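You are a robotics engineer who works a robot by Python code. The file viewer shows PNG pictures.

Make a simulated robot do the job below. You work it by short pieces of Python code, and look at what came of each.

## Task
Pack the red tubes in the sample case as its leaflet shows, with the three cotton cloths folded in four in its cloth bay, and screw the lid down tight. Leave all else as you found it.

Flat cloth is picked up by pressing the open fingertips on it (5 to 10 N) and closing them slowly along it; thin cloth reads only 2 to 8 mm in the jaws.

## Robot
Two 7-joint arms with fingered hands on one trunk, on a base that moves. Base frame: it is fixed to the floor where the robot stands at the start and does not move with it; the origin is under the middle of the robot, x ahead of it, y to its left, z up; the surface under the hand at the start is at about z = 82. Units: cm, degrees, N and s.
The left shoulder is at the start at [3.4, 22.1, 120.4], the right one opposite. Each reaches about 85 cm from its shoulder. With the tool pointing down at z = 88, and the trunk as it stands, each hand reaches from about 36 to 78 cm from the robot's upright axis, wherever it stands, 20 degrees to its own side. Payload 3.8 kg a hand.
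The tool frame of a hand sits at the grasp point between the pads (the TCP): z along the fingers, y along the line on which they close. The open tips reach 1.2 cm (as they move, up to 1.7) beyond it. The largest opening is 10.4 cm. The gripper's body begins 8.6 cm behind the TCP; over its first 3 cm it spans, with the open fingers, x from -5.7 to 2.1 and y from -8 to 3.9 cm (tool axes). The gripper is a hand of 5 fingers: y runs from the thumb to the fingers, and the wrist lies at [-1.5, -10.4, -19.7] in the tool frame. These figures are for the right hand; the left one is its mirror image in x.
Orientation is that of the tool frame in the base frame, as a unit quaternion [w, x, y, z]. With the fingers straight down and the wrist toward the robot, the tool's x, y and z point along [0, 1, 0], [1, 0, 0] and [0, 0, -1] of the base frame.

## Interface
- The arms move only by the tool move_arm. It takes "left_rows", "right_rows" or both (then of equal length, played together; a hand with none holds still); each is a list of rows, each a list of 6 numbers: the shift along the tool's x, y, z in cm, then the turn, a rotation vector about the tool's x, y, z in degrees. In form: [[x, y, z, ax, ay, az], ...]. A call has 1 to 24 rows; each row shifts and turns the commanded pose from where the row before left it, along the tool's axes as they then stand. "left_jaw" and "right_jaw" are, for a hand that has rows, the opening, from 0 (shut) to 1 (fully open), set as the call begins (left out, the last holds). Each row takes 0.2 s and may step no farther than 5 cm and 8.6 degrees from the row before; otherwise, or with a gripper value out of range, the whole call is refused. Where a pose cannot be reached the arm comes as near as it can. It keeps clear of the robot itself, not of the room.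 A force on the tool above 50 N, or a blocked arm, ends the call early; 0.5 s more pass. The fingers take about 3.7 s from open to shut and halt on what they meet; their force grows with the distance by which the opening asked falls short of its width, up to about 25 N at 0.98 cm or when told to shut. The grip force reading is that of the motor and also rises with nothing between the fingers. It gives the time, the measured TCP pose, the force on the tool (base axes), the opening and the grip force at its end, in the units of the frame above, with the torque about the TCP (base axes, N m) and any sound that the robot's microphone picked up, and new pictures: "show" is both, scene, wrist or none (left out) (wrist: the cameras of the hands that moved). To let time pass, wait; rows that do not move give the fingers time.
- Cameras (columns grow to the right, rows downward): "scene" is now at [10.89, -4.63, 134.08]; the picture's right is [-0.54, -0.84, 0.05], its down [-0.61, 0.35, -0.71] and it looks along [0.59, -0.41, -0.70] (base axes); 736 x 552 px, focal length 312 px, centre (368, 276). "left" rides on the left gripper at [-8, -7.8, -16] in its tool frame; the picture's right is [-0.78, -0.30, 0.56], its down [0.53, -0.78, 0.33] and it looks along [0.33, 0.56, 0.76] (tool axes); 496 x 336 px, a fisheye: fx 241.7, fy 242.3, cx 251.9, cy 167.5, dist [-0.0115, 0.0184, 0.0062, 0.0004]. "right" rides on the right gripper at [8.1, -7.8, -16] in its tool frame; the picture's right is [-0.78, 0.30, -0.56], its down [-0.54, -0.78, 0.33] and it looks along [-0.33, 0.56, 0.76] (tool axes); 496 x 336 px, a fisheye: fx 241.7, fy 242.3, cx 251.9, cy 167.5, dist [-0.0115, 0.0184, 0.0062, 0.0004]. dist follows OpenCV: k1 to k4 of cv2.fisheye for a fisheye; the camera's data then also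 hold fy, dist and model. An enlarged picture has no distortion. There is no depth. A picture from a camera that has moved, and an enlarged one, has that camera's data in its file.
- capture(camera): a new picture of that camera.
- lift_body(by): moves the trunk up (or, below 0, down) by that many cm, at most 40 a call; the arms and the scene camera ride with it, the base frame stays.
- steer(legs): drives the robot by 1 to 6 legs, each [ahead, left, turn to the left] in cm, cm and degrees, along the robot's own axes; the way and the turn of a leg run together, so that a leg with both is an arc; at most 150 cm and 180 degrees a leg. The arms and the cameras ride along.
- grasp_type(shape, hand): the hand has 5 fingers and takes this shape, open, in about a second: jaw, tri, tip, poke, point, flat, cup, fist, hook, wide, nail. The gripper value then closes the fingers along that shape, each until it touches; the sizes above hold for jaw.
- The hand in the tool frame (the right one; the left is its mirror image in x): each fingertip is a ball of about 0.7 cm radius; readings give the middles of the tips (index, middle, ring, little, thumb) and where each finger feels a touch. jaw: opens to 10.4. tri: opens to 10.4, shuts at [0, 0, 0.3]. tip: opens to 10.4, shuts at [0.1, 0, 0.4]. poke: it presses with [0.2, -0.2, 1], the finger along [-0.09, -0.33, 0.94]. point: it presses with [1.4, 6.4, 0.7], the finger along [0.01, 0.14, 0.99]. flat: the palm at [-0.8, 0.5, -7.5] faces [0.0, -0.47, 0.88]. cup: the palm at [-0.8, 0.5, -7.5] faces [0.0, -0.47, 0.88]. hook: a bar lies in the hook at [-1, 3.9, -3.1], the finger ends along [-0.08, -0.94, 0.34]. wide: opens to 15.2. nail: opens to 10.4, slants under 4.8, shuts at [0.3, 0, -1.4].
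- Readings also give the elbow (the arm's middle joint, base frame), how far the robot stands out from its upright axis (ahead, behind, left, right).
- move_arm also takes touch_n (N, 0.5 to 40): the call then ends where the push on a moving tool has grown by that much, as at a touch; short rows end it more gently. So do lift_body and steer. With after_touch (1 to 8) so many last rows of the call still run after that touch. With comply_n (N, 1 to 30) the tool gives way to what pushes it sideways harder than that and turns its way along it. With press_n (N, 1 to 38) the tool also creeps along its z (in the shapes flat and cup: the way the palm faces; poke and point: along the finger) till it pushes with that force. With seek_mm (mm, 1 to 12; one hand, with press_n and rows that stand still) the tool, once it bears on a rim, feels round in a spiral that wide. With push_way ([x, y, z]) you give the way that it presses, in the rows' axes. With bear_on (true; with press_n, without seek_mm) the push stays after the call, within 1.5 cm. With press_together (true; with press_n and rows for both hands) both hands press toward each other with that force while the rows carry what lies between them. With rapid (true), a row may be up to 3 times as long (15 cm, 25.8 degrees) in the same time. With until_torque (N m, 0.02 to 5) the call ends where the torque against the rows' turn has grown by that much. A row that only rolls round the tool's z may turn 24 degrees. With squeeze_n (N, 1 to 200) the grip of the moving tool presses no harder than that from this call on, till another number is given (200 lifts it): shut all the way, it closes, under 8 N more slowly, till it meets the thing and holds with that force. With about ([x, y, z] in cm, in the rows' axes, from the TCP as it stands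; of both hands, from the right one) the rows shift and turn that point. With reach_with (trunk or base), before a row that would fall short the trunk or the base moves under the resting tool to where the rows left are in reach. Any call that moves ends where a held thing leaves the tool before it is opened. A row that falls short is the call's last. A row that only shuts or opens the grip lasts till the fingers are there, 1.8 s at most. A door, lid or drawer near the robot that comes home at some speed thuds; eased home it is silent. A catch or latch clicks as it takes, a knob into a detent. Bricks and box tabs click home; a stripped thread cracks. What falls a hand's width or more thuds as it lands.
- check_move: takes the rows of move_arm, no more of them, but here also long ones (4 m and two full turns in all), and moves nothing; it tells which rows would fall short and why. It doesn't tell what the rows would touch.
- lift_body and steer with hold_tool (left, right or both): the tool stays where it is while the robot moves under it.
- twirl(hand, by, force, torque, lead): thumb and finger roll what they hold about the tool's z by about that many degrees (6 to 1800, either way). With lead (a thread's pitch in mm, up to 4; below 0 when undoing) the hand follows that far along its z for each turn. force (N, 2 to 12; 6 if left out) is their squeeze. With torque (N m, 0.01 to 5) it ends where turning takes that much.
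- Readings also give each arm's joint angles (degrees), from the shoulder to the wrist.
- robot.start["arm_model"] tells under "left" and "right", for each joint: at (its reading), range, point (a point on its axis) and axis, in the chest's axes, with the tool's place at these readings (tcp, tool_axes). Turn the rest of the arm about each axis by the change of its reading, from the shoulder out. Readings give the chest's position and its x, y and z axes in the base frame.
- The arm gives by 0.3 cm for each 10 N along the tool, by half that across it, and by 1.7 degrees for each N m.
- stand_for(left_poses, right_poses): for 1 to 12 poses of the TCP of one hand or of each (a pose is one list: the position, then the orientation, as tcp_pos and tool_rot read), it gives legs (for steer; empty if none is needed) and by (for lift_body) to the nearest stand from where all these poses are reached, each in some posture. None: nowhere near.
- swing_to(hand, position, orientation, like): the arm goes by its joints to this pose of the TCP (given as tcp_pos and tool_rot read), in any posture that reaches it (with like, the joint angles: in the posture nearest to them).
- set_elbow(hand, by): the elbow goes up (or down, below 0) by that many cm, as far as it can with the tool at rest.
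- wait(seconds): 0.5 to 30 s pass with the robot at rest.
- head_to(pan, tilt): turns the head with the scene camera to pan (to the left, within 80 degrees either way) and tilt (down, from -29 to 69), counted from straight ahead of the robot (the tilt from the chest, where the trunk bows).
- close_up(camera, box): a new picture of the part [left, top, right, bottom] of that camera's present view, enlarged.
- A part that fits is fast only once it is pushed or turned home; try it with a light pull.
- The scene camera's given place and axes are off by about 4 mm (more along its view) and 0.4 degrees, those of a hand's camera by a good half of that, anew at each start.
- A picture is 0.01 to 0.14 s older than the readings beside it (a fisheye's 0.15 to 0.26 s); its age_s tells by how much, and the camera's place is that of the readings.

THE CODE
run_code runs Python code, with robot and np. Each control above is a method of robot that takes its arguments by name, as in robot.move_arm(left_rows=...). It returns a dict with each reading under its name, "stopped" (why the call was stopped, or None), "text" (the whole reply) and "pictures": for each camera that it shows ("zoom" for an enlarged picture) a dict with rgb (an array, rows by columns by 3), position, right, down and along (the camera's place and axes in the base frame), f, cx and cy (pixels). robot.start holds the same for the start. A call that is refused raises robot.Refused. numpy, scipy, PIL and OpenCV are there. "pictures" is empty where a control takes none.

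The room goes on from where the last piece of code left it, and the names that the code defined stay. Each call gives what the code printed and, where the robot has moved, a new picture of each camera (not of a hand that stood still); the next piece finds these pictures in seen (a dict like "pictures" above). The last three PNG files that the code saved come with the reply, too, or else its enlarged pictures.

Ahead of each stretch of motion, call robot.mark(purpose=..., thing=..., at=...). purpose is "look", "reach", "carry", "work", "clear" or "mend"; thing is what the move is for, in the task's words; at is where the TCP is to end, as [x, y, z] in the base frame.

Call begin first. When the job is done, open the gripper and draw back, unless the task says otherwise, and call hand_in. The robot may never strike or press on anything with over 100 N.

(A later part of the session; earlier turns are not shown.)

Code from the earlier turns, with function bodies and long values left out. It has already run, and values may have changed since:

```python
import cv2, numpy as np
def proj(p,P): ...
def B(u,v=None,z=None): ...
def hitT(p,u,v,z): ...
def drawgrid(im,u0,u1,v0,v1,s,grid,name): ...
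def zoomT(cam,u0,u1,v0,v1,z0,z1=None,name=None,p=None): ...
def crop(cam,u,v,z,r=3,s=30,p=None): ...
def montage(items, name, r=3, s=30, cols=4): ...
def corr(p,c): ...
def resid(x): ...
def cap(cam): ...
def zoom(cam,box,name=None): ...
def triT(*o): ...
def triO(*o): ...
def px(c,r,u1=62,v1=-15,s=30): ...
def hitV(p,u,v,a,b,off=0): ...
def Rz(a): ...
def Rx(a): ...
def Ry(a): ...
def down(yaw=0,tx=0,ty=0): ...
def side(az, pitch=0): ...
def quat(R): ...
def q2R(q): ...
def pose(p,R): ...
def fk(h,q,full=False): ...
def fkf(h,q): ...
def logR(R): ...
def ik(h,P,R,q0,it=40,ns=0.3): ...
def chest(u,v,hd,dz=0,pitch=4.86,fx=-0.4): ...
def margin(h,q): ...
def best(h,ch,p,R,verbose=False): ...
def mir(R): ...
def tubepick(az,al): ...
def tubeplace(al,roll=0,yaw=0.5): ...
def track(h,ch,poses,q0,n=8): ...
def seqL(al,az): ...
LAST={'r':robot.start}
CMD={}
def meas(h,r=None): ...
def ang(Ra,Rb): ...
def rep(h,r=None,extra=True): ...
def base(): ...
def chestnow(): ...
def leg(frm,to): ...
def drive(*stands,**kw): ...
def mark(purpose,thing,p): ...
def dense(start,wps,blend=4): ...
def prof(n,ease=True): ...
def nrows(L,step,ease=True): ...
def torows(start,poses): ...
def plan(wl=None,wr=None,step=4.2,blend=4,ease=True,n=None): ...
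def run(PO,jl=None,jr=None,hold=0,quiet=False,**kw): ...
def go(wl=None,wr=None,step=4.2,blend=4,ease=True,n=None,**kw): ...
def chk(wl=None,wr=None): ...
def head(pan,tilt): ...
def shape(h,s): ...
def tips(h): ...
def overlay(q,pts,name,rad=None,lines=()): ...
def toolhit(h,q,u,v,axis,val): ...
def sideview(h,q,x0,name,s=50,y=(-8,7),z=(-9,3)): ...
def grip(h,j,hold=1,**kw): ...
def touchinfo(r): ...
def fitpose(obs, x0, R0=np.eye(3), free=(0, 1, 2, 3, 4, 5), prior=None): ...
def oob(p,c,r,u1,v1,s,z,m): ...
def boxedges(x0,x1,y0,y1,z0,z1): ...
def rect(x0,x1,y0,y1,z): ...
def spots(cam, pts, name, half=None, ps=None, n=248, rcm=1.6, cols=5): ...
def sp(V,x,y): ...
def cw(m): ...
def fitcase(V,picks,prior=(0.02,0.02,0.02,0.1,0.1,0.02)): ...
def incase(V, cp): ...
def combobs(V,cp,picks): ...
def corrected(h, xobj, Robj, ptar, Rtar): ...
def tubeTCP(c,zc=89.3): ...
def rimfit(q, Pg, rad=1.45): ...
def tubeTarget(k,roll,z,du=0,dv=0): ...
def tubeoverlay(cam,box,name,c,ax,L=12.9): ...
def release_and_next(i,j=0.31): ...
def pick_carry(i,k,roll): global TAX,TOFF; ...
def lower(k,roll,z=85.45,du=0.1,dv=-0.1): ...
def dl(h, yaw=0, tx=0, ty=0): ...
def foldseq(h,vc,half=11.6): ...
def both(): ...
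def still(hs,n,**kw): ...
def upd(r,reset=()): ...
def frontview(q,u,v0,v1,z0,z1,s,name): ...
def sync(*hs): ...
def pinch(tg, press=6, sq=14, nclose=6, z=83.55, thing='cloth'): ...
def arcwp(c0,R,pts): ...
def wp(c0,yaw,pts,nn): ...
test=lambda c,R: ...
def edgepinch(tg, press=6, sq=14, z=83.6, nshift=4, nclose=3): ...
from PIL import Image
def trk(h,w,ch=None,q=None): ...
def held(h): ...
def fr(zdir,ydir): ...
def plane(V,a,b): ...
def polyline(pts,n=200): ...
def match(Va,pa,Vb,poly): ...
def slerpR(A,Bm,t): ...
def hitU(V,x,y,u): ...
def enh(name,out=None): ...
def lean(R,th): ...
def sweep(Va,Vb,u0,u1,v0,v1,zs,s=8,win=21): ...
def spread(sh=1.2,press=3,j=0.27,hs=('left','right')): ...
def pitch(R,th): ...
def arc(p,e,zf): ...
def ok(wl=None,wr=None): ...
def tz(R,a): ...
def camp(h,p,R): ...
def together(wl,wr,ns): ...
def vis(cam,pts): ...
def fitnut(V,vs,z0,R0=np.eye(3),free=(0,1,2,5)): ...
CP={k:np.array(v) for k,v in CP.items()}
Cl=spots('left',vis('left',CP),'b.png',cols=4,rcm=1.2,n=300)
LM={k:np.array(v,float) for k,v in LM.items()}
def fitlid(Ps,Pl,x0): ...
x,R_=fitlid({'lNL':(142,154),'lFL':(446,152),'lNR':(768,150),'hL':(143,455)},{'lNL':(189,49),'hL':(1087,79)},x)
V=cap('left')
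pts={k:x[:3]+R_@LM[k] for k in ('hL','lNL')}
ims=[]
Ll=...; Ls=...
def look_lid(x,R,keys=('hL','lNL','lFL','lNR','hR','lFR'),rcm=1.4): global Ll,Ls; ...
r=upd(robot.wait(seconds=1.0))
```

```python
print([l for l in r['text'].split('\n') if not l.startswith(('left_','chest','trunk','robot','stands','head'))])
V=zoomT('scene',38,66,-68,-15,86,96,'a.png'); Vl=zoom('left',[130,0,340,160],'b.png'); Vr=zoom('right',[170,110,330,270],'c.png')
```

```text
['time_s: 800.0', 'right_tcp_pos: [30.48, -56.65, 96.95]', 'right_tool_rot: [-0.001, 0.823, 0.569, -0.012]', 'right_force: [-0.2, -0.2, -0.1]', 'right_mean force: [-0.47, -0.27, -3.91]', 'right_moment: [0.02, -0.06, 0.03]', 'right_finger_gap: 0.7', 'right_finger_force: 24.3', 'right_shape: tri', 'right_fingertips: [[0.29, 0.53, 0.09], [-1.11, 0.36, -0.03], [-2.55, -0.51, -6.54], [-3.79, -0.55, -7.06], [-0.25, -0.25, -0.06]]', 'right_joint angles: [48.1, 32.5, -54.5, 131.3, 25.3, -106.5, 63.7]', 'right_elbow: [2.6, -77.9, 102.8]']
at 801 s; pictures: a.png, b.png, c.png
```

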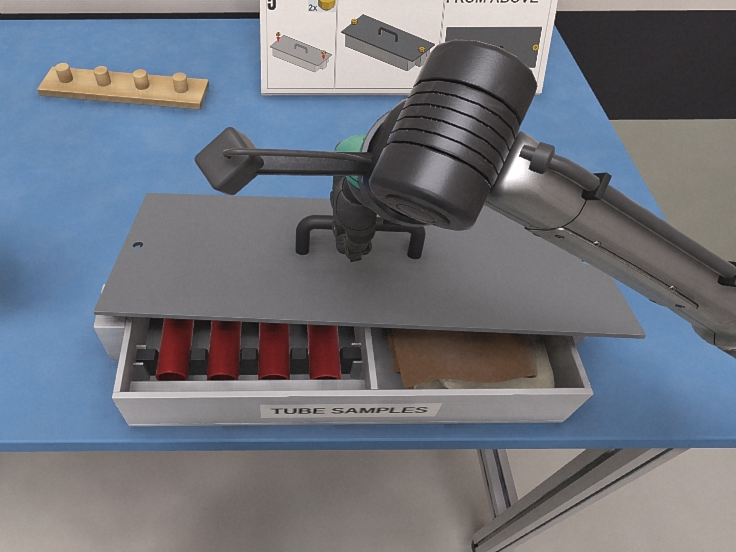

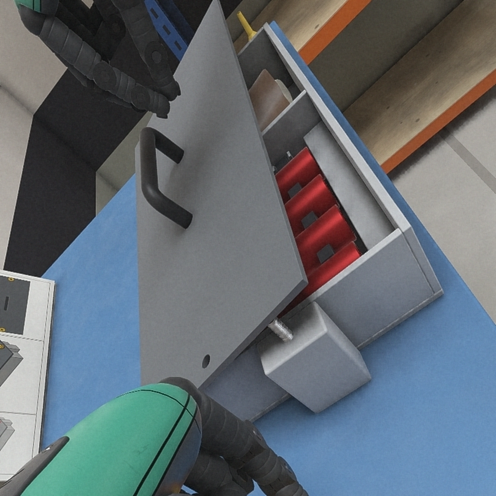

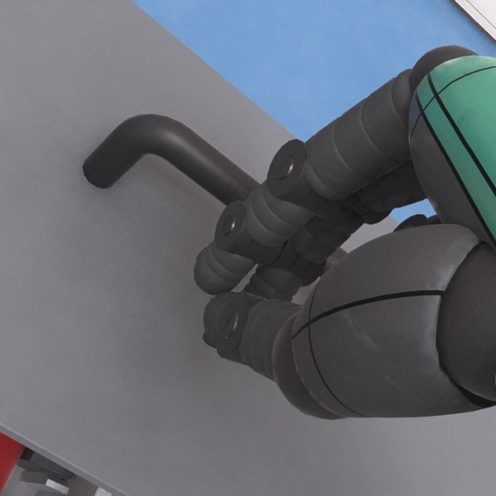

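```python
x,R_,e=fitpose([(V,94,313,LM['lNL']),(V,146,193,LM['lFL']),(V,645,335,LM['lNR']),(V,137,244,LM['hL']),(Vl,206,361,LM['hL']),(Vl,303,279,LM['lNL'])],[54,-41.3,90]); print(x.round(2),e)
look_lid(x,R_)
print('bar',[hitT(Vr,*q,(x[:3]+R_@[0,0,3.85])[2]).round(2) for q in [(165,135),(240,188)]],(x[:3]+R_@[0,0,3.85]).round(2), 'foot',hitT(Vr,100,172,(x[:3]+R_@[0,5.5,0])[2]).round(2),(x[:3]+R_@[0,5.5,0]).round(2))
Cs2=spots('scene',{k:CP[k] for k in ('NL','NR')},'d.png',cols=4,rcm=1.2,n=300)
```

```text
[ 53.81 -42.92  89.97  -0.08  11.61  -2.5 ] 0.22840161522670144
bar [array([ 54.45, -37.83,  93.75]), array([ 54.48, -41.15,  93.75])] [ 54.59 -42.93  93.75] foot [ 53.93 -37.24  89.94] [ 54.05 -37.42  89.94]
at 801 s; pictures: c.png, d.png
```

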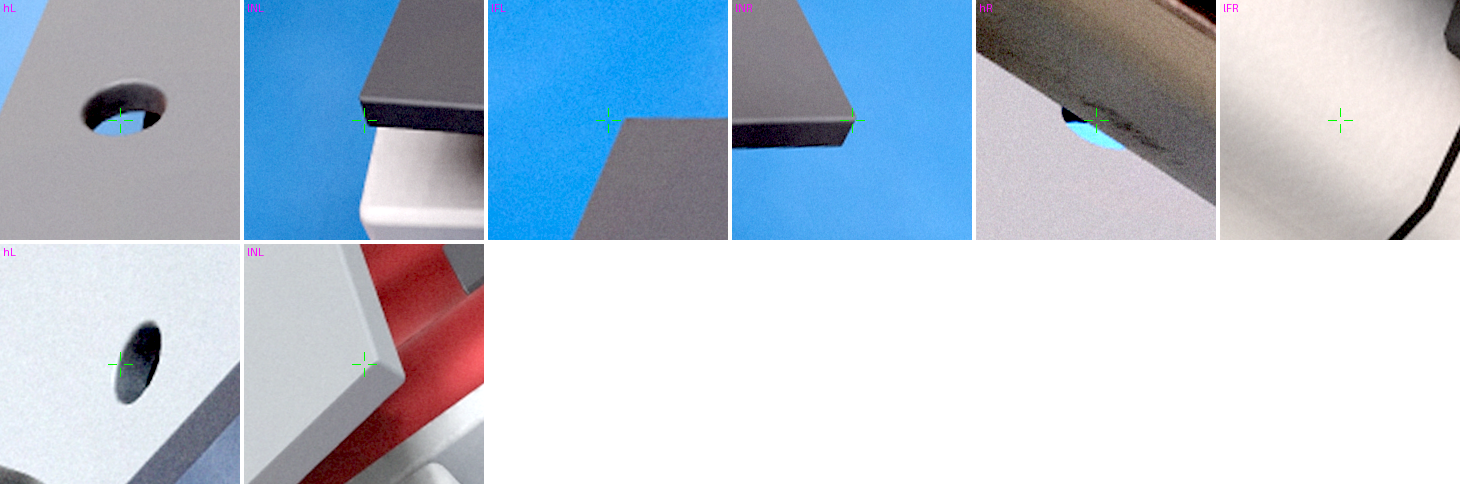

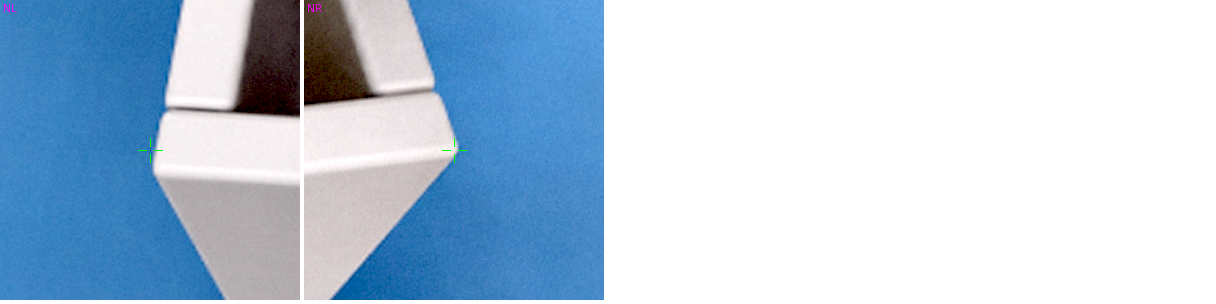

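```python
x,R_=fitlid({'hL':(124,108),'lNL':(360,99),'lFL':(623,118),'lNR':(856,119)},{'hL':(138,362),'lNL':(381,360)},x)
xs,Rs_=fitlid({'hL':(124,108),'lNL':(360,99),'lFL':(623,118),'lNR':(856,119)},{},x)
print(hitT(*sp(Cs2['NL'],151,175),88.5).round(2),hitT(*sp(Cs2['NR'],461,153),88.5).round(2))
print('bar',(x[:3]+R_@[0,0,3.85]).round(2),(xs[:3]+Rs_@[0,0,3.85]).round(2))
Zl=zoomT('left',50,58,-50,-36,90,98,'a.png'); 
print(proj(Zl,B(np.array([x[:3]+R_@[0,v,z] for v,z in ((5.5,0),(4,3.85),(0,3.85),(-4,3.85),(-5.5,0))]))).round(),proj(Zl,B(tips('right')[[0,1,4]])).round())
```

```text
lid [ 53.76 -42.94  90.03  -0.24  11.84  -2.71] 0.2 hL [ 54.78 -20.87  89.83] hR [ 52.73 -65.02  90.23]
lid [ 53.87 -42.88  90.    -0.45  12.21  -3.15] 0.007 hL [ 55.06 -20.81  89.7 ] hR [ 52.69 -64.94  90.3 ]
[ 39.19 -20.9   88.5 ] [ 39.8  -62.05  88.5 ]
bar [ 54.55 -42.94  93.79] [ 54.69 -42.87  93.76]
[[362. 384.]
 [264. 296.]
 [262. 238.]
 [260. 186.]
 [344. 234.]] [[285.  83.]
 [281.  59.]
 [295.  53.]]
at 801 s; pictures: a.png
```

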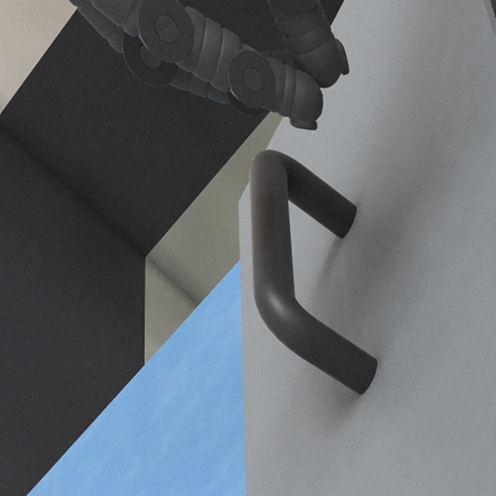

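```python
LM['fL']=np.array([0,5.5,0.]); 
Lr=spots('right',{k:x[:3]+R_@LM[k] for k in ('hL','lFL','lNL','fL')},'a.png',cols=4,rcm=1.6,n=300)
Vs=zoomT('scene',47,57,-46,-38,92,100,'b.png'); print(proj(Vs,B(tips('right')[[0,1,4]])).round())
```

```text
[[311. 324.]
 [372. 325.]
 [338. 345.]]
at 801 s; pictures: a.png, b.png
```

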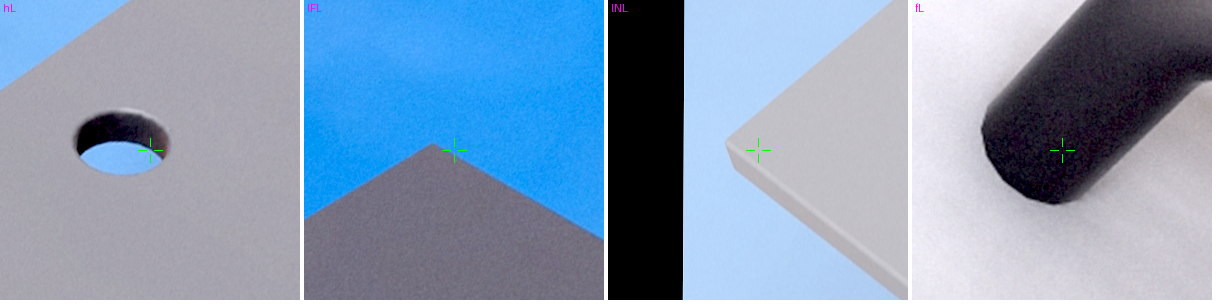

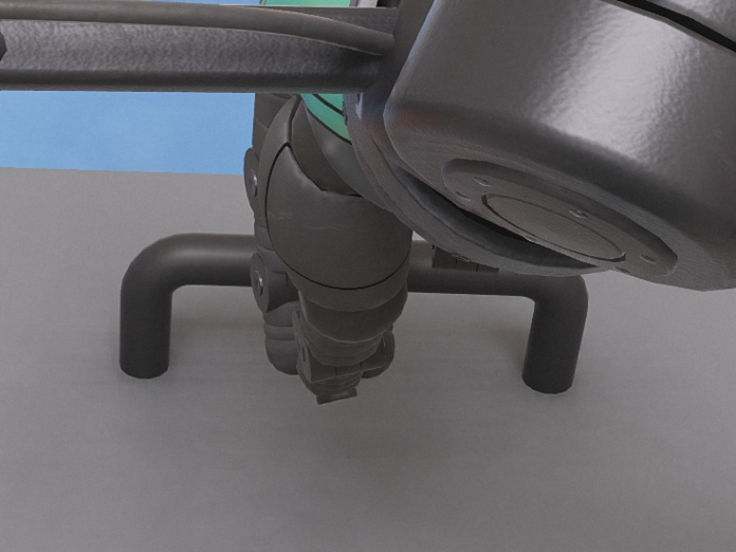

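```python
xr,Rr_,e=fitpose([(*sp(Lr[k],*v),LM[k]) for k,v in {'hL':(122,142),'lFL':(433,143),'lNL':(725,142),'fL':(1040,143)}.items()],xs,prior=[0,0,0,0.1,0.1,0.1]); print(xr.round(2),e)
bar=xr[:3]+Rr_@[0,0,3.85]; print('bar',bar.round(2))
RG=Rs_@down(0); nrm=Rs_[:,2]
pG=bar-nrm*(1.2-0.38); print(pG)
p0=CMD['right'][0].copy()
wr=[(p0+[1.5,-0.4,0.8],slerpR(CMD['right'][1],RG,0.3)),(pG+nrm*4.2,RG)]
trk('right',wr+[(pG,RG)])
mark('mend','lid',pG)
if ok(None,wr+[(pG,RG)]):
    r=go(None,wr,step=1.2,blend=1.5,hold=2,jr=0.36)
    print(np.array(r['right_fingertips'])[[0,1,4]].tolist())
    Vs=zoomT('scene',50,58,-50,-36,89,98,'a.png'); Zl=zoomT('left',50,58,-50,-36,90,98,'b.png'); Vr=zoom('right',[150,120,310,280],'c.png')
    print(proj(Vs,B(tips('right')[[0,1,4]])).round(),proj(Zl,B(tips('right')[[0,1,4]])).round())
```

```text
[ 53.51 -42.67  90.29  -0.62  11.96  -3.01] 0.024797180449121825
bar [ 54.31 -42.65  94.06]
[ 54.14 -42.65  93.26]
right [ 51.  -41.7  97.5] margin 10.0 err 0.0 elbow z 104.4 [ 78.  41. -78. 126.  47. -94.  80.]
right [ 55.  -42.6  97.4] margin 19.3 err 0.0 elbow z 115.0 [ 90.  40. -88. 113.  62. -85.  77.]
right [ 54.1 -42.7  93.3] margin 30.3 err 0.0 elbow z 117.5 [ 88.  40. -92. 114.  58. -82.  80.]
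right t 803.5 p [ 54.93 -42.62  97.38] dcmd [-0.1   0.02  0.02] 0.35 F [-0.54 -0.54 -0.2 ] gap 3.88 gf 0.1 stop None
   q [  53.   27.  -48.  113.   36. -108.   58.] elb [ 34. -69. 104.]
[[0.92, 2.56, 0.41], [-0.78, 2.64, 0.41], [0.01, -2.78, 0.25]]
[[279.  83.]
 [355.  84.]
 [333. 216.]] [[150. 247.]
 [151. 225.]
 [215.  95.]]
at 804 s; pictures: scene, right, a.png, b.png, c.png
```

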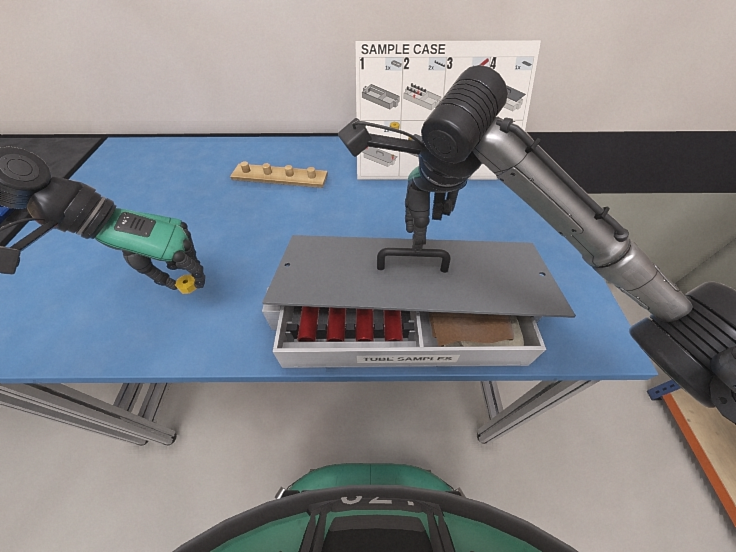

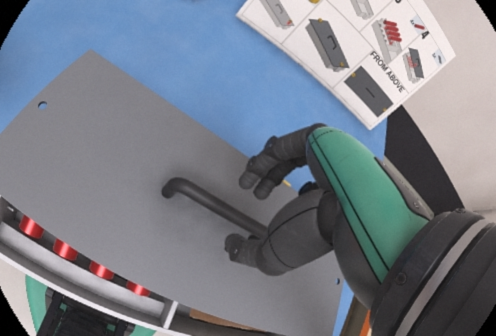

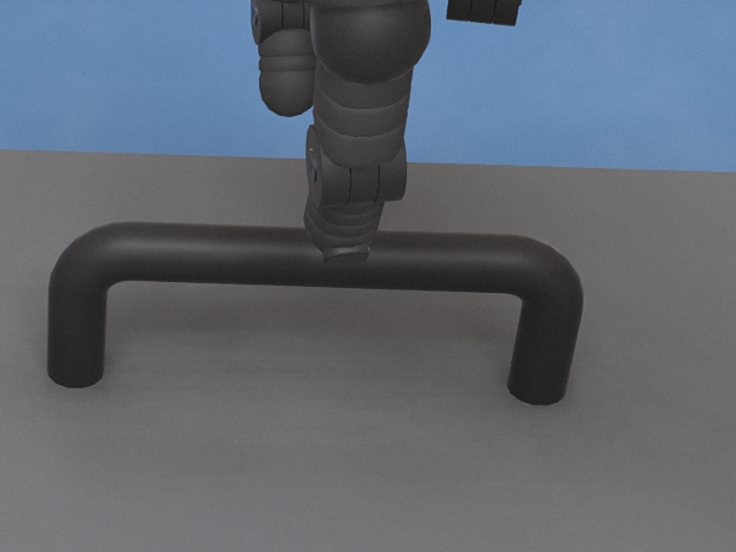

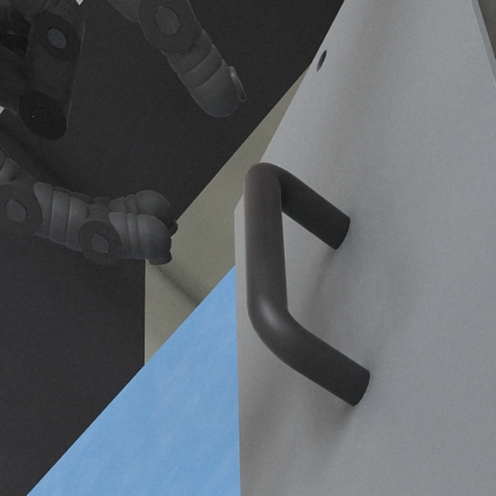

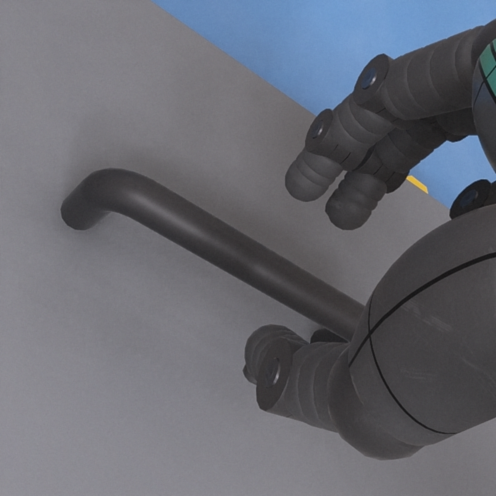

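```python
Lr=spots('right',vis('right',{k:xr[:3]+Rr_@LM[k] for k in ('hL','lFL','hR','fL')}),'d.png',cols=4,rcm=1.6,n=300)
look_lid(xs,Rs_)
```

```text
at 804 s; pictures: d.png, c.png
```

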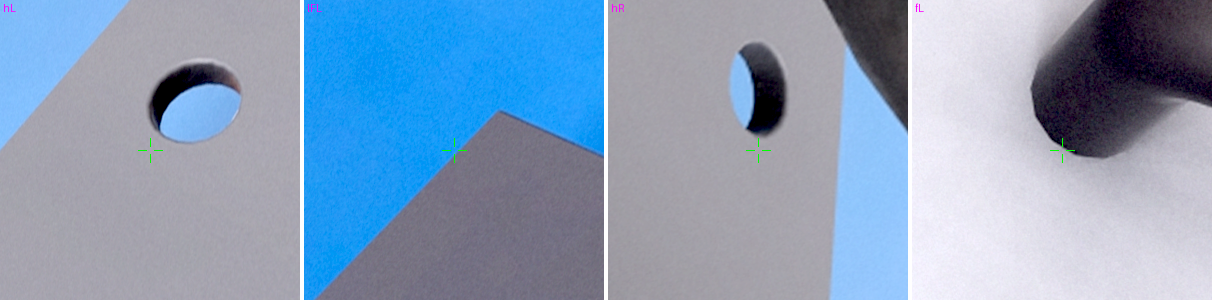

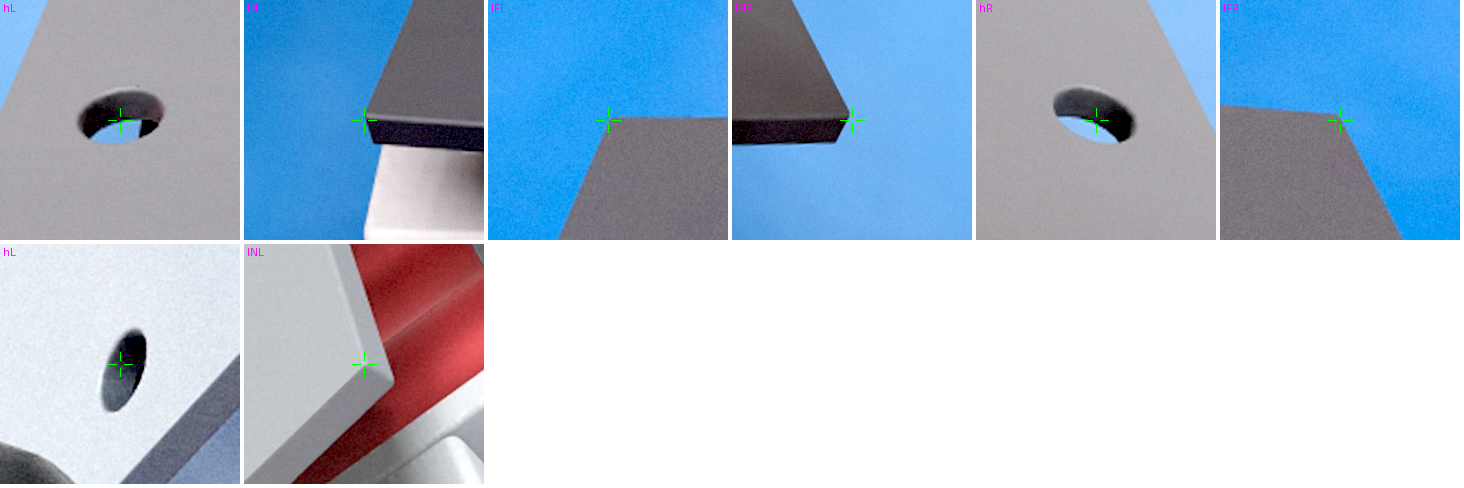

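```python
xr,Rr_,e=fitpose([(*sp(Lr[k],*v),LM[k]) for k,v in {'hL':(195,101),'lFL':(499,110),'hR':(758,89),'fL':(1088,100)}.items()],xs,prior=[0,0,0,0.1,0.1,0.1]); print(xr.round(2),e)
xs,Rs_=fitlid({'hL':(121,117),'lNL':(366,116),'lFL':(609,118),'lNR':(851,115),'hR':(1095,115),'lFR':(1337,115)},{'hL':(124,370),'lNL':(369,363)},xs)
bar=xr[:3]+Rr_@[0,0,3.85]; print('bar',bar.round(2),(xs[:3]+Rs_@[0,0,3.85]).round(2))
RG=Rs_@down(0); nrm=Rs_[:,2]
pG=bar-nrm*(1.25-0.38)+[0.05,0,0]; print(pG)
r=go(None,[(pG,RG)],step=1.3,touch_n=5,quiet=True)
r=still(['right'],8,jr=0,squeeze_n=8)
print(np.array(r['right_fingertips'])[[0,1,4]].tolist())
Zl=zoomT('left',50,58,-50,-36,90,98,'b.png'); Vr=zoom('right',[150,120,310,280],'c.png')
```

```text
[ 54.19 -42.71  90.09  -0.61  12.02  -3.14] 0.05120809483480526
lid [ 53.92 -42.88  89.98  -0.49  12.18  -3.09] 0.057 hL [ 55.09 -20.81  89.67] hR [ 52.76 -64.94  90.29]
bar [ 54.99 -42.69  93.86] [ 54.73 -42.87  93.74]
[ 54.86 -42.69  93.01]
right t 809.8 p [ 54.72 -42.66  92.97] dcmd [-0.14  0.03 -0.04] 0.38 F [-0.06 -0.67 -0.8 ] gap 0.72 gf 8.1 stop None
   q [  49.   29.  -50.  113.   32. -103.   58.] elb [ 32. -70. 103.]
[[0.89, 0.95, 0.49], [-0.8, 0.97, 0.4], [-0.06, -1.03, 0.22]]
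at 810 s; pictures: scene, right, b.png, c.png
```

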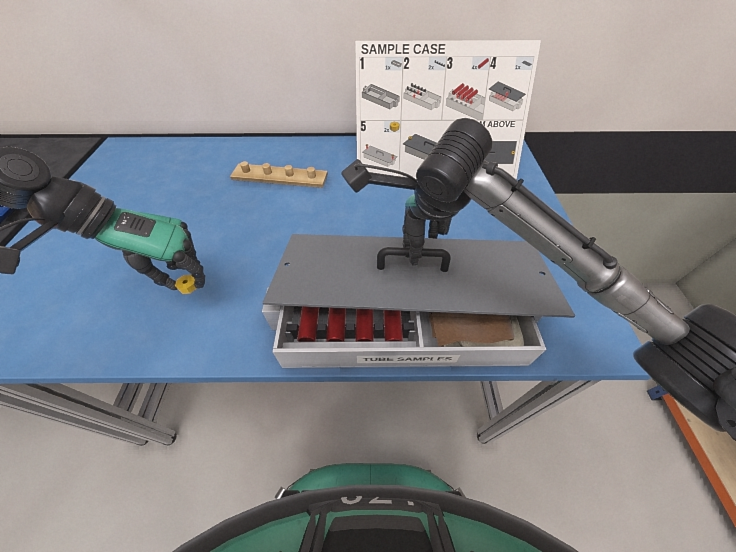

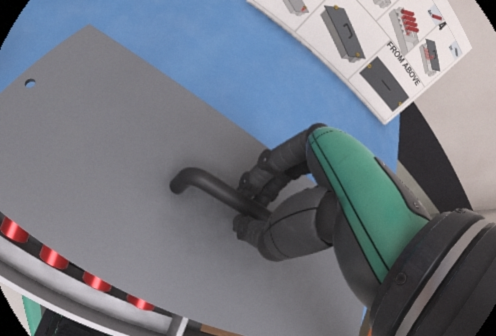

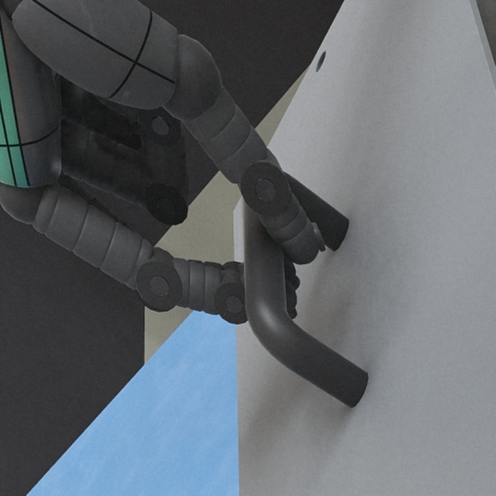

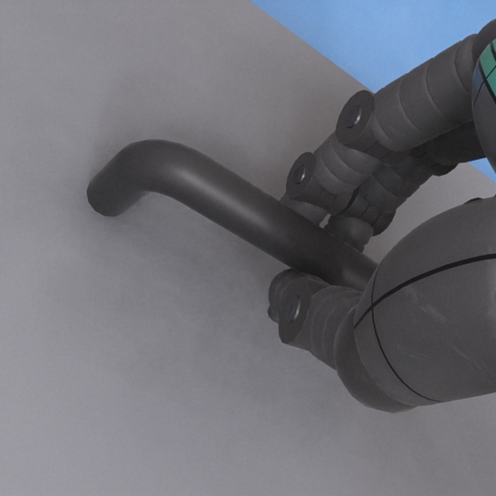

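```python
ctr=np.array([48.98,-41.37,92.3]); Rt=Rz(0.83)
pa,Ra=corrected('right',xs[:3],Rs_,xs[:3]+[0,0,2.7],Rz(-1.5)); p1,R1=corrected('right',xs[:3],Rs_,ctr,Rt)
wr=[(pa,Ra),(p1,R1)]
if ok(None,wr):
    r=go(None,wr,step=0.9,blend=1.2,hold=6,jr=0,squeeze_n=11)
    print(np.array(r['right_fingertips'])[[0,1,4]].tolist())
    look_lid(np.r_[ctr,0,0,0],Rt,rcm=2.0)
```

```text
right t 814.9 p [ 49.19 -41.18  95.49] dcmd [-0.05 -0.    0.04] 0.46 F [-0.39 -0.37 -4.7 ] gap 0.62 gf 11.0 stop None
   q [  45.   33.  -55.  132.   22. -104.   65.] elb [ 30. -72. 102.]
[[0.89, 0.95, 0.49], [-0.92, 0.9, 0.26], [-0.01, -0.95, 0.12]]
at 815 s; pictures: scene, right, c.png
```

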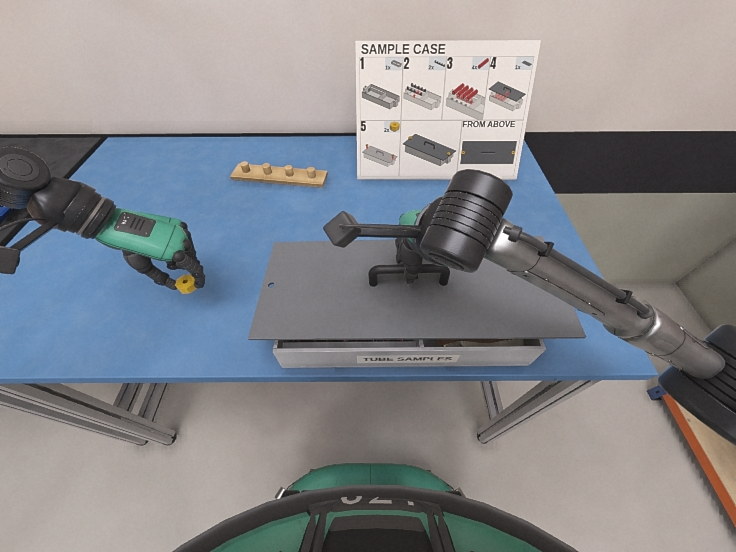

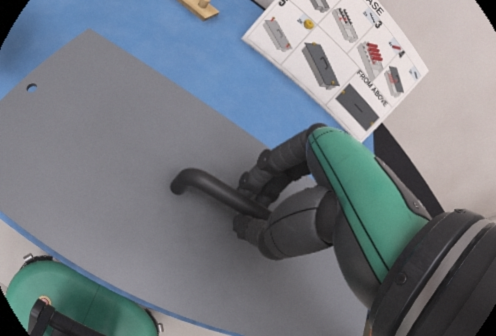

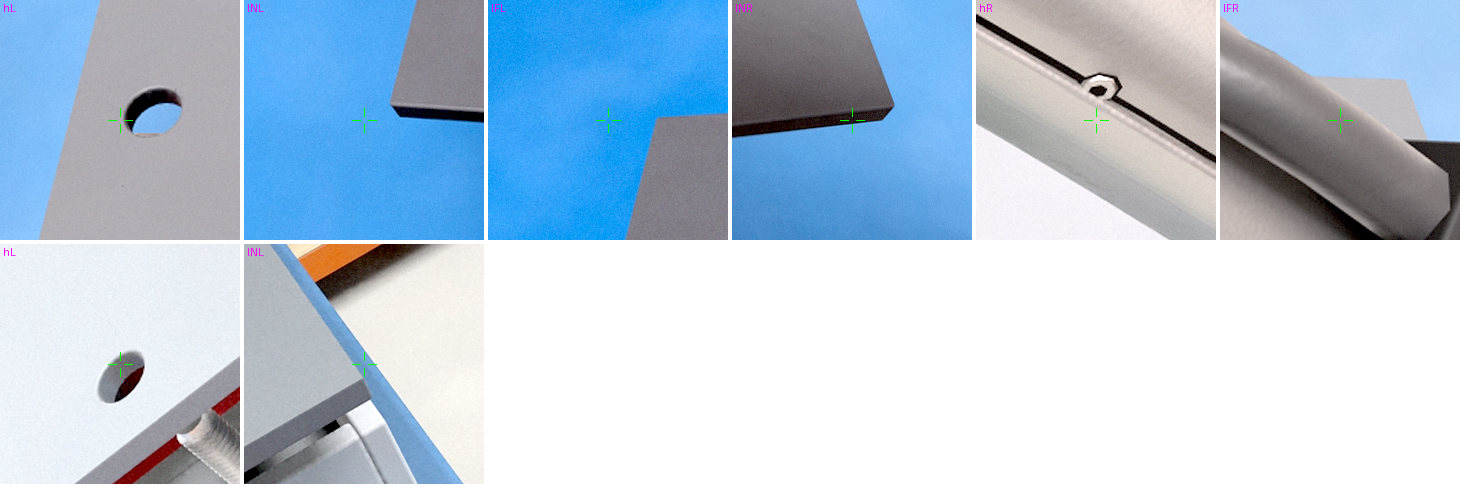

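```python
x,R_=fitlid({'hL':(153,112),'lNL':(391,106),'lFL':(657,117),'lNR':(894,105),'lFR':(1406,80)},{'hL':(121,377),'lNL':(363,378)},np.r_[ctr,0,0,0.8])
_=fitlid({'hL':(153,112),'lNL':(391,106),'lFL':(657,117),'lNR':(894,105),'lFR':(1406,80)},{},np.r_[ctr,0,0,0.8])
Cs2=spots('scene',{k:CP[k] for k in ('NL','NR')},'d.png',cols=4,rcm=1.2,n=300); Cl2=spots('left',{k:CP[k] for k in ('NL','sL','bL')},'e.png',cols=4,rcm=1.2,n=300)
```

```text
lid [ 48.99 -41.76  92.7   -1.95  -0.44  -0.  ] 0.203 hL [ 48.99 -19.68  91.94] hR [ 48.98 -63.85  93.45]
lid [ 49.15 -41.57  92.55  -2.87  -0.58  -0.7 ] 0.017 hL [ 49.42 -19.5   91.45] hR [ 48.87 -63.64  93.66]
at 815 s; pictures: d.png, e.png
```

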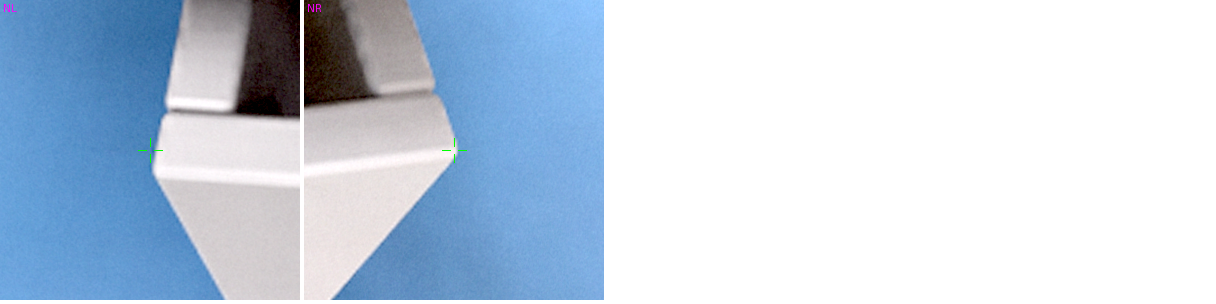

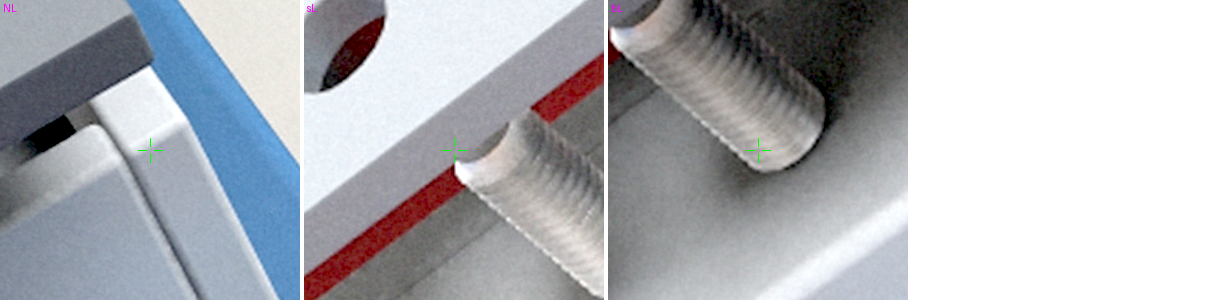

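```python
r=upd(robot.wait(seconds=1.5)); print(np.array(r['right_fingertips'])[[0,1,4]].tolist(),r['right_mean force'])
look_lid(x,R_,rcm=1.6)
```

```text
[[0.89, 0.95, 0.49], [-0.92, 0.9, 0.26], [-0.01, -0.95, 0.12]] [-0.44, -0.11, -4.71]
at 816 s; pictures: scene, c.png
```

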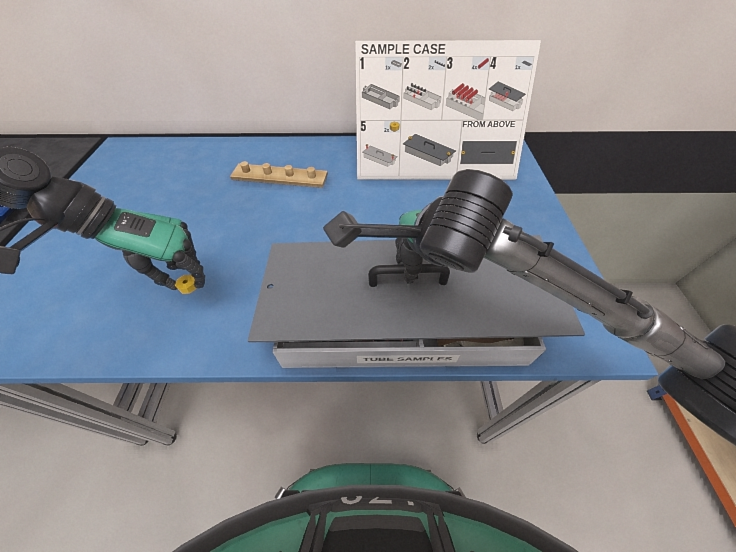

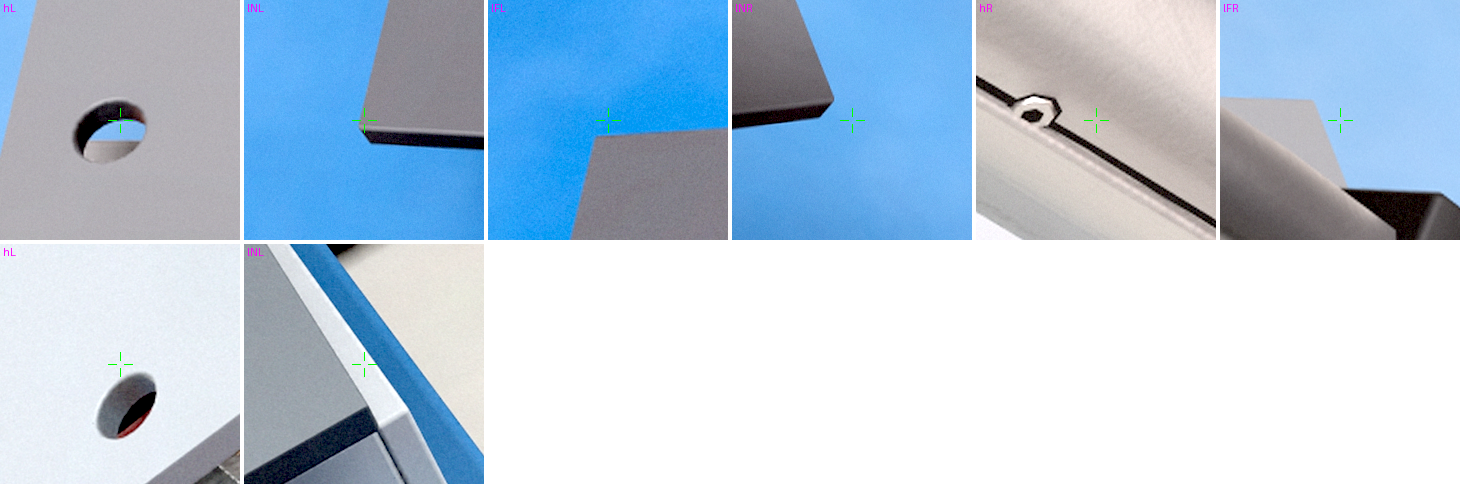

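```python
Ps={'hL':(109,130),'lNL':(359,127),'lFL':(595,137),'lNR':(835,98),'lFR':(1314,100)}
x,R_=fitlid(Ps,{'hL':(126,405),'lNL':(366,406)},x); _=fitlid(Ps,{},x)
print(triT(sp(Cs2['NL'],151,176),sp(Cl2['NL'],189,120)))
print(hitT(*sp(Cl2['bL'],777,125),88.54),hitT(*sp(Cl['bL'],159,441),88.54))
print(LAST['r']['right_moment'])
```

```text
lid [ 49.22 -41.47  92.52  -2.67  -0.25   0.1 ] 0.079 hL [ 49.18 -19.39  91.49] hR [ 49.26 -63.54  93.55]
lid [ 49.16 -41.52  92.56  -2.44  -0.27   0.32] 0.01 hL [ 49.04 -19.44  91.62] hR [ 49.28 -63.6   93.5 ]
(array([ 39.08, -20.91,  88.56]), array([0.07, 0.07]))
[ 48.62 -19.32  88.54] [ 48.73 -19.27  88.54]
[0.02, -0.02, 0.03]
at 816 s; pictures: none, as the robot has not moved
```

```python
sL=np.array([48.66,-19.28,90.5]); sR=np.array([49.3,-63.46,90.5])
hL=np.array([49.11,-19.42,91.55]); dyaw=0.6
p,R=CMD['right']; D=Rz(dyaw)
p1=np.r_[sL[:2],91.3]+D@(p-hL); R1=D@R; print(p1-p)
r=go(None,[(p1,R1)],n=6,hold=8)
x[:3]+=p1-p; R_=D@R_
look_lid(x,R_,rcm=1.2)
```

```text
[-0.22  0.14 -0.25]
right t 819.3 p [ 48.98 -41.05  95.23] dcmd [-0.04 -0.02  0.03] 0.36 F [-0.37 -0.15 -5.  ] gap 0.6 gf 11.2 stop None
   q [  45.   34.  -55.  132.   22. -103.   64.] elb [ 30. -72. 102.]
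at 819 s; pictures: scene, c.png
```

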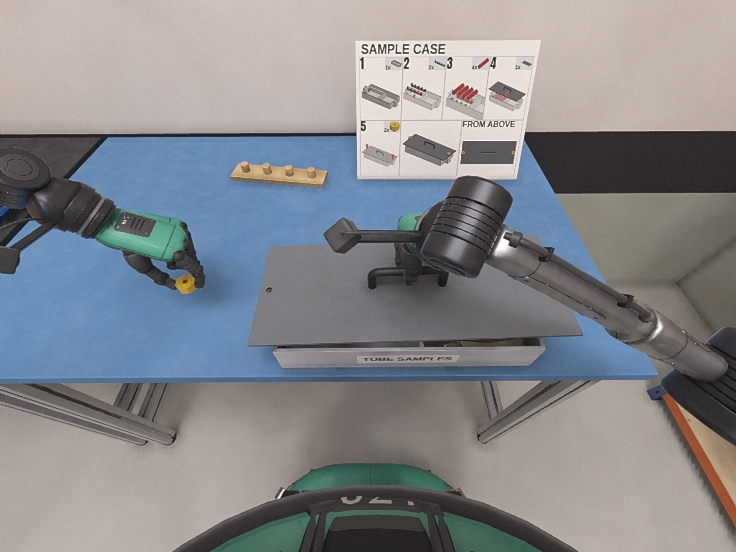

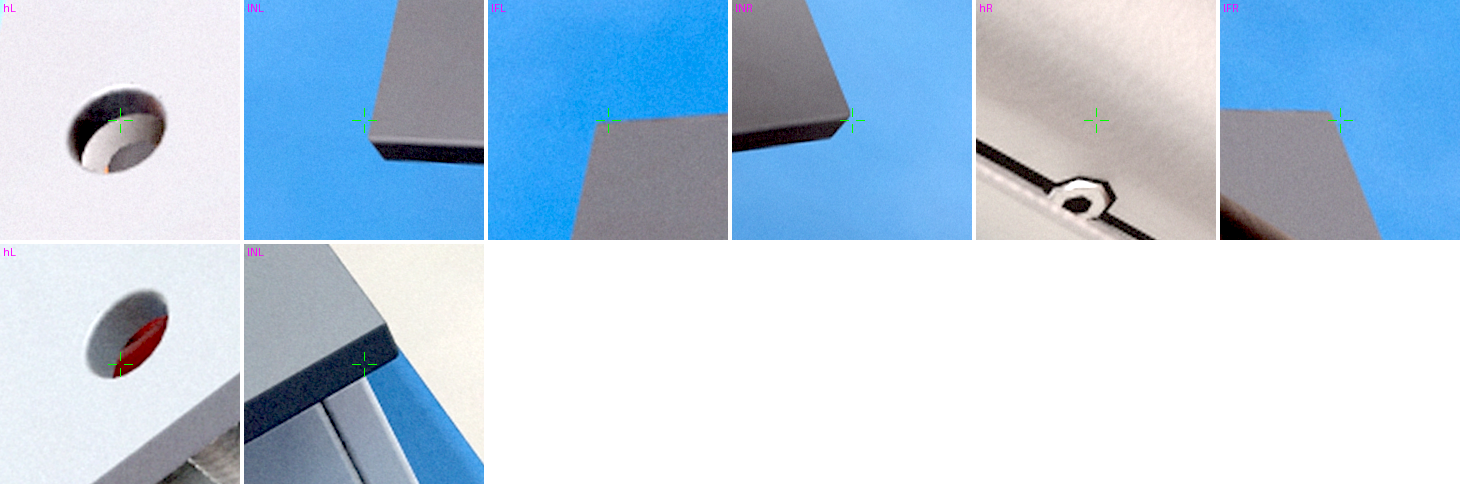

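```python
Ps={'hL':(116,131),'lNL':(369,139),'lFL':(596,123),'lNR':(850,115),'lFR':(1331,112)}
x,R_=fitlid(Ps,{'hL':(127,334),'lNL':(385,321)},x); _=fitlid(Ps,{},x)
print(triT(sp(Ls['hL'],116,131),sp(Ll['hL'],127,334)))
print('stud via hole',hitT(*sp(Ls['hL'],135,165),90.5).round(2))
```

```text
lid [ 48.93 -41.41  92.32  -2.18  -0.62   1.31] 0.062 hL [ 48.43 -19.33  91.48] hR [ 49.43 -63.49  93.16]
lid [ 48.95 -41.38  92.29  -2.33  -0.69   1.19] 0.008 hL [ 48.5  -19.3   91.39] hR [ 49.41 -63.46  93.19]
(array([ 48.46, -19.31,  91.44]), array([0., 0.]))
stud via hole [ 48.69 -19.23  90.5 ]
at 819 s; pictures: none, as the robot has not moved
```

```python
p,R=CMD['right']; R1=Rz(-0.28)@R; p1=p+[0.06,0.04,0]
mark('work','lid',p1-[0,0,3.3])
PO={'right':[(p1-[0,0,z],R1) for z in (0.03,0.08,0.15,0.25,0.4,0.55,0.75,0.95,1.2,1.45,1.6)]}
r=run(PO,hold=3)
x[:3]+=[0.06,0.04,-1.6]; R_=Rz(-0.28)@R_
look_lid(x,R_,rcm=1.2)
```

```text
right t 822.2 p [ 48.98 -41.01  93.64] dcmd [-0.1  -0.02  0.04] 0.26 F [-0.46 -0.72 -4.6 ] gap 0.6 gf 10.5 stop None
   q [  43.   34.  -57.  132.   20. -101.   65.] elb [ 29. -72. 102.]
at 822 s; pictures: scene, right, c.png
```

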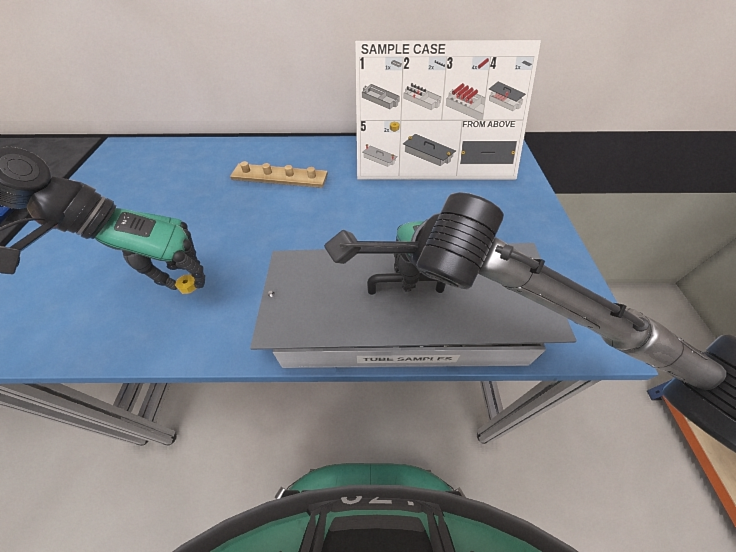

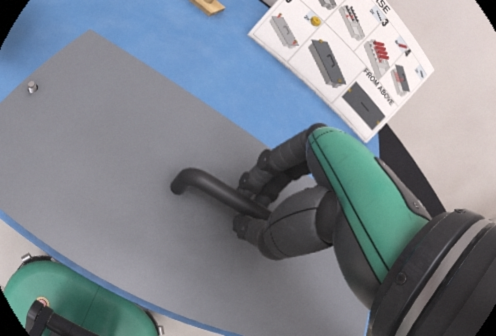

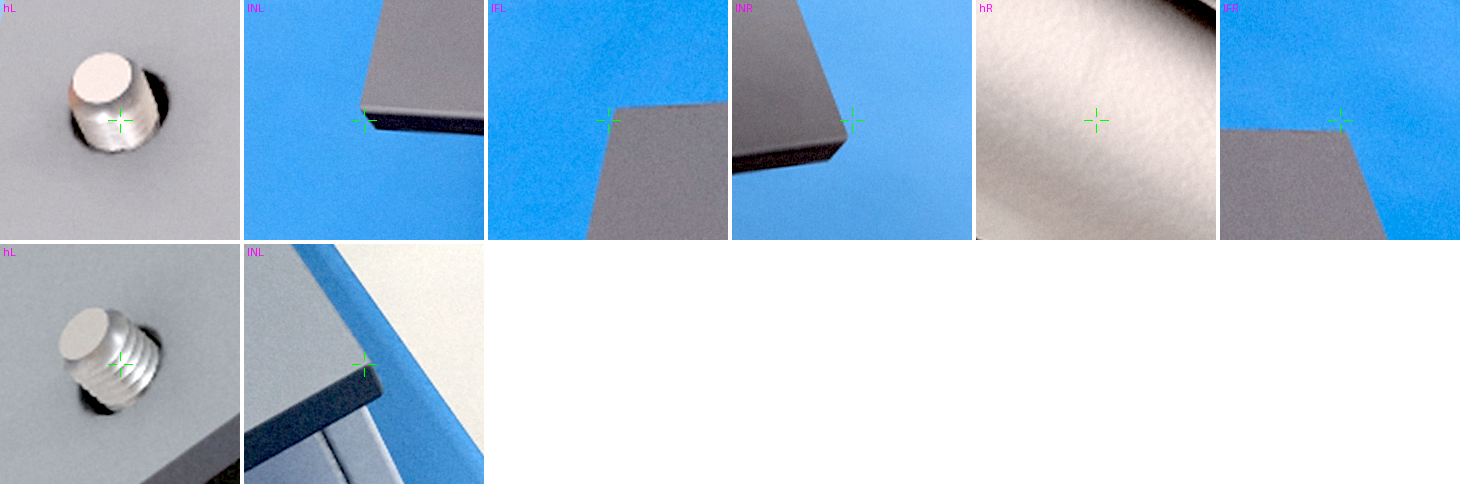

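```python
Ps={'hL':(120,110),'lNL':(360,107),'lFL':(616,108),'lNR':(849,136),'lFR':(1347,131)}
x,R_=fitlid(Ps,{'hL':(121,370),'lNL':(370,363)},x); _=fitlid(Ps,{},x)
print('stud top',triT(sp(Ls['hL'],102,78),sp(Ll['hL'],83,333)),hitT(*sp(Ls['hL'],102,78),90.5).round(2))
```

```text
lid [ 48.94 -41.36  90.72  -2.1   -0.69   0.77] 0.084 hL [ 48.65 -19.27  89.91] hR [ 49.23 -63.44  91.54]
lid [ 48.99 -41.34  90.7   -2.22  -0.7    0.64] 0.011 hL [ 48.75 -19.26  89.84] hR [ 49.23 -63.42  91.55]
stud top (array([ 48.63, -19.25,  90.52]), array([0.03, 0.03])) [ 48.68 -19.24  90.5 ]
at 822 s; pictures: none, as the robot has not moved
```

```python
p,R=CMD['right']; p1=p+[0.04,-0.02,0]
PO={'right':[(p1-[0,0,z],R) for z in (0.1,0.25,0.4,0.55,0.7,0.85,1.05,1.3,1.55,1.75,1.9)]}
r=run(PO,hold=3,touch_n=9)
print(r['right_mean force'] if 'right_mean force' in r else '')
x[:3]=[48.98,-41.37,89.0]; R_=Rz(0.83)
look_lid(x,R_,rcm=1.6)
```

```text
right t 825.4 p [ 49.03 -40.99  91.83] dcmd [-0.09  0.02  0.13] 0.36 F [ 0.33 -0.84 -1.  ] gap 0.53 gf 11.2 stop None
   q [ 41.  35. -58. 130.  18. -98.  65.] elb [ 29. -72. 101.]
[-0.13, -0.71, -1.24]
at 825 s; pictures: scene, right, c.png
```

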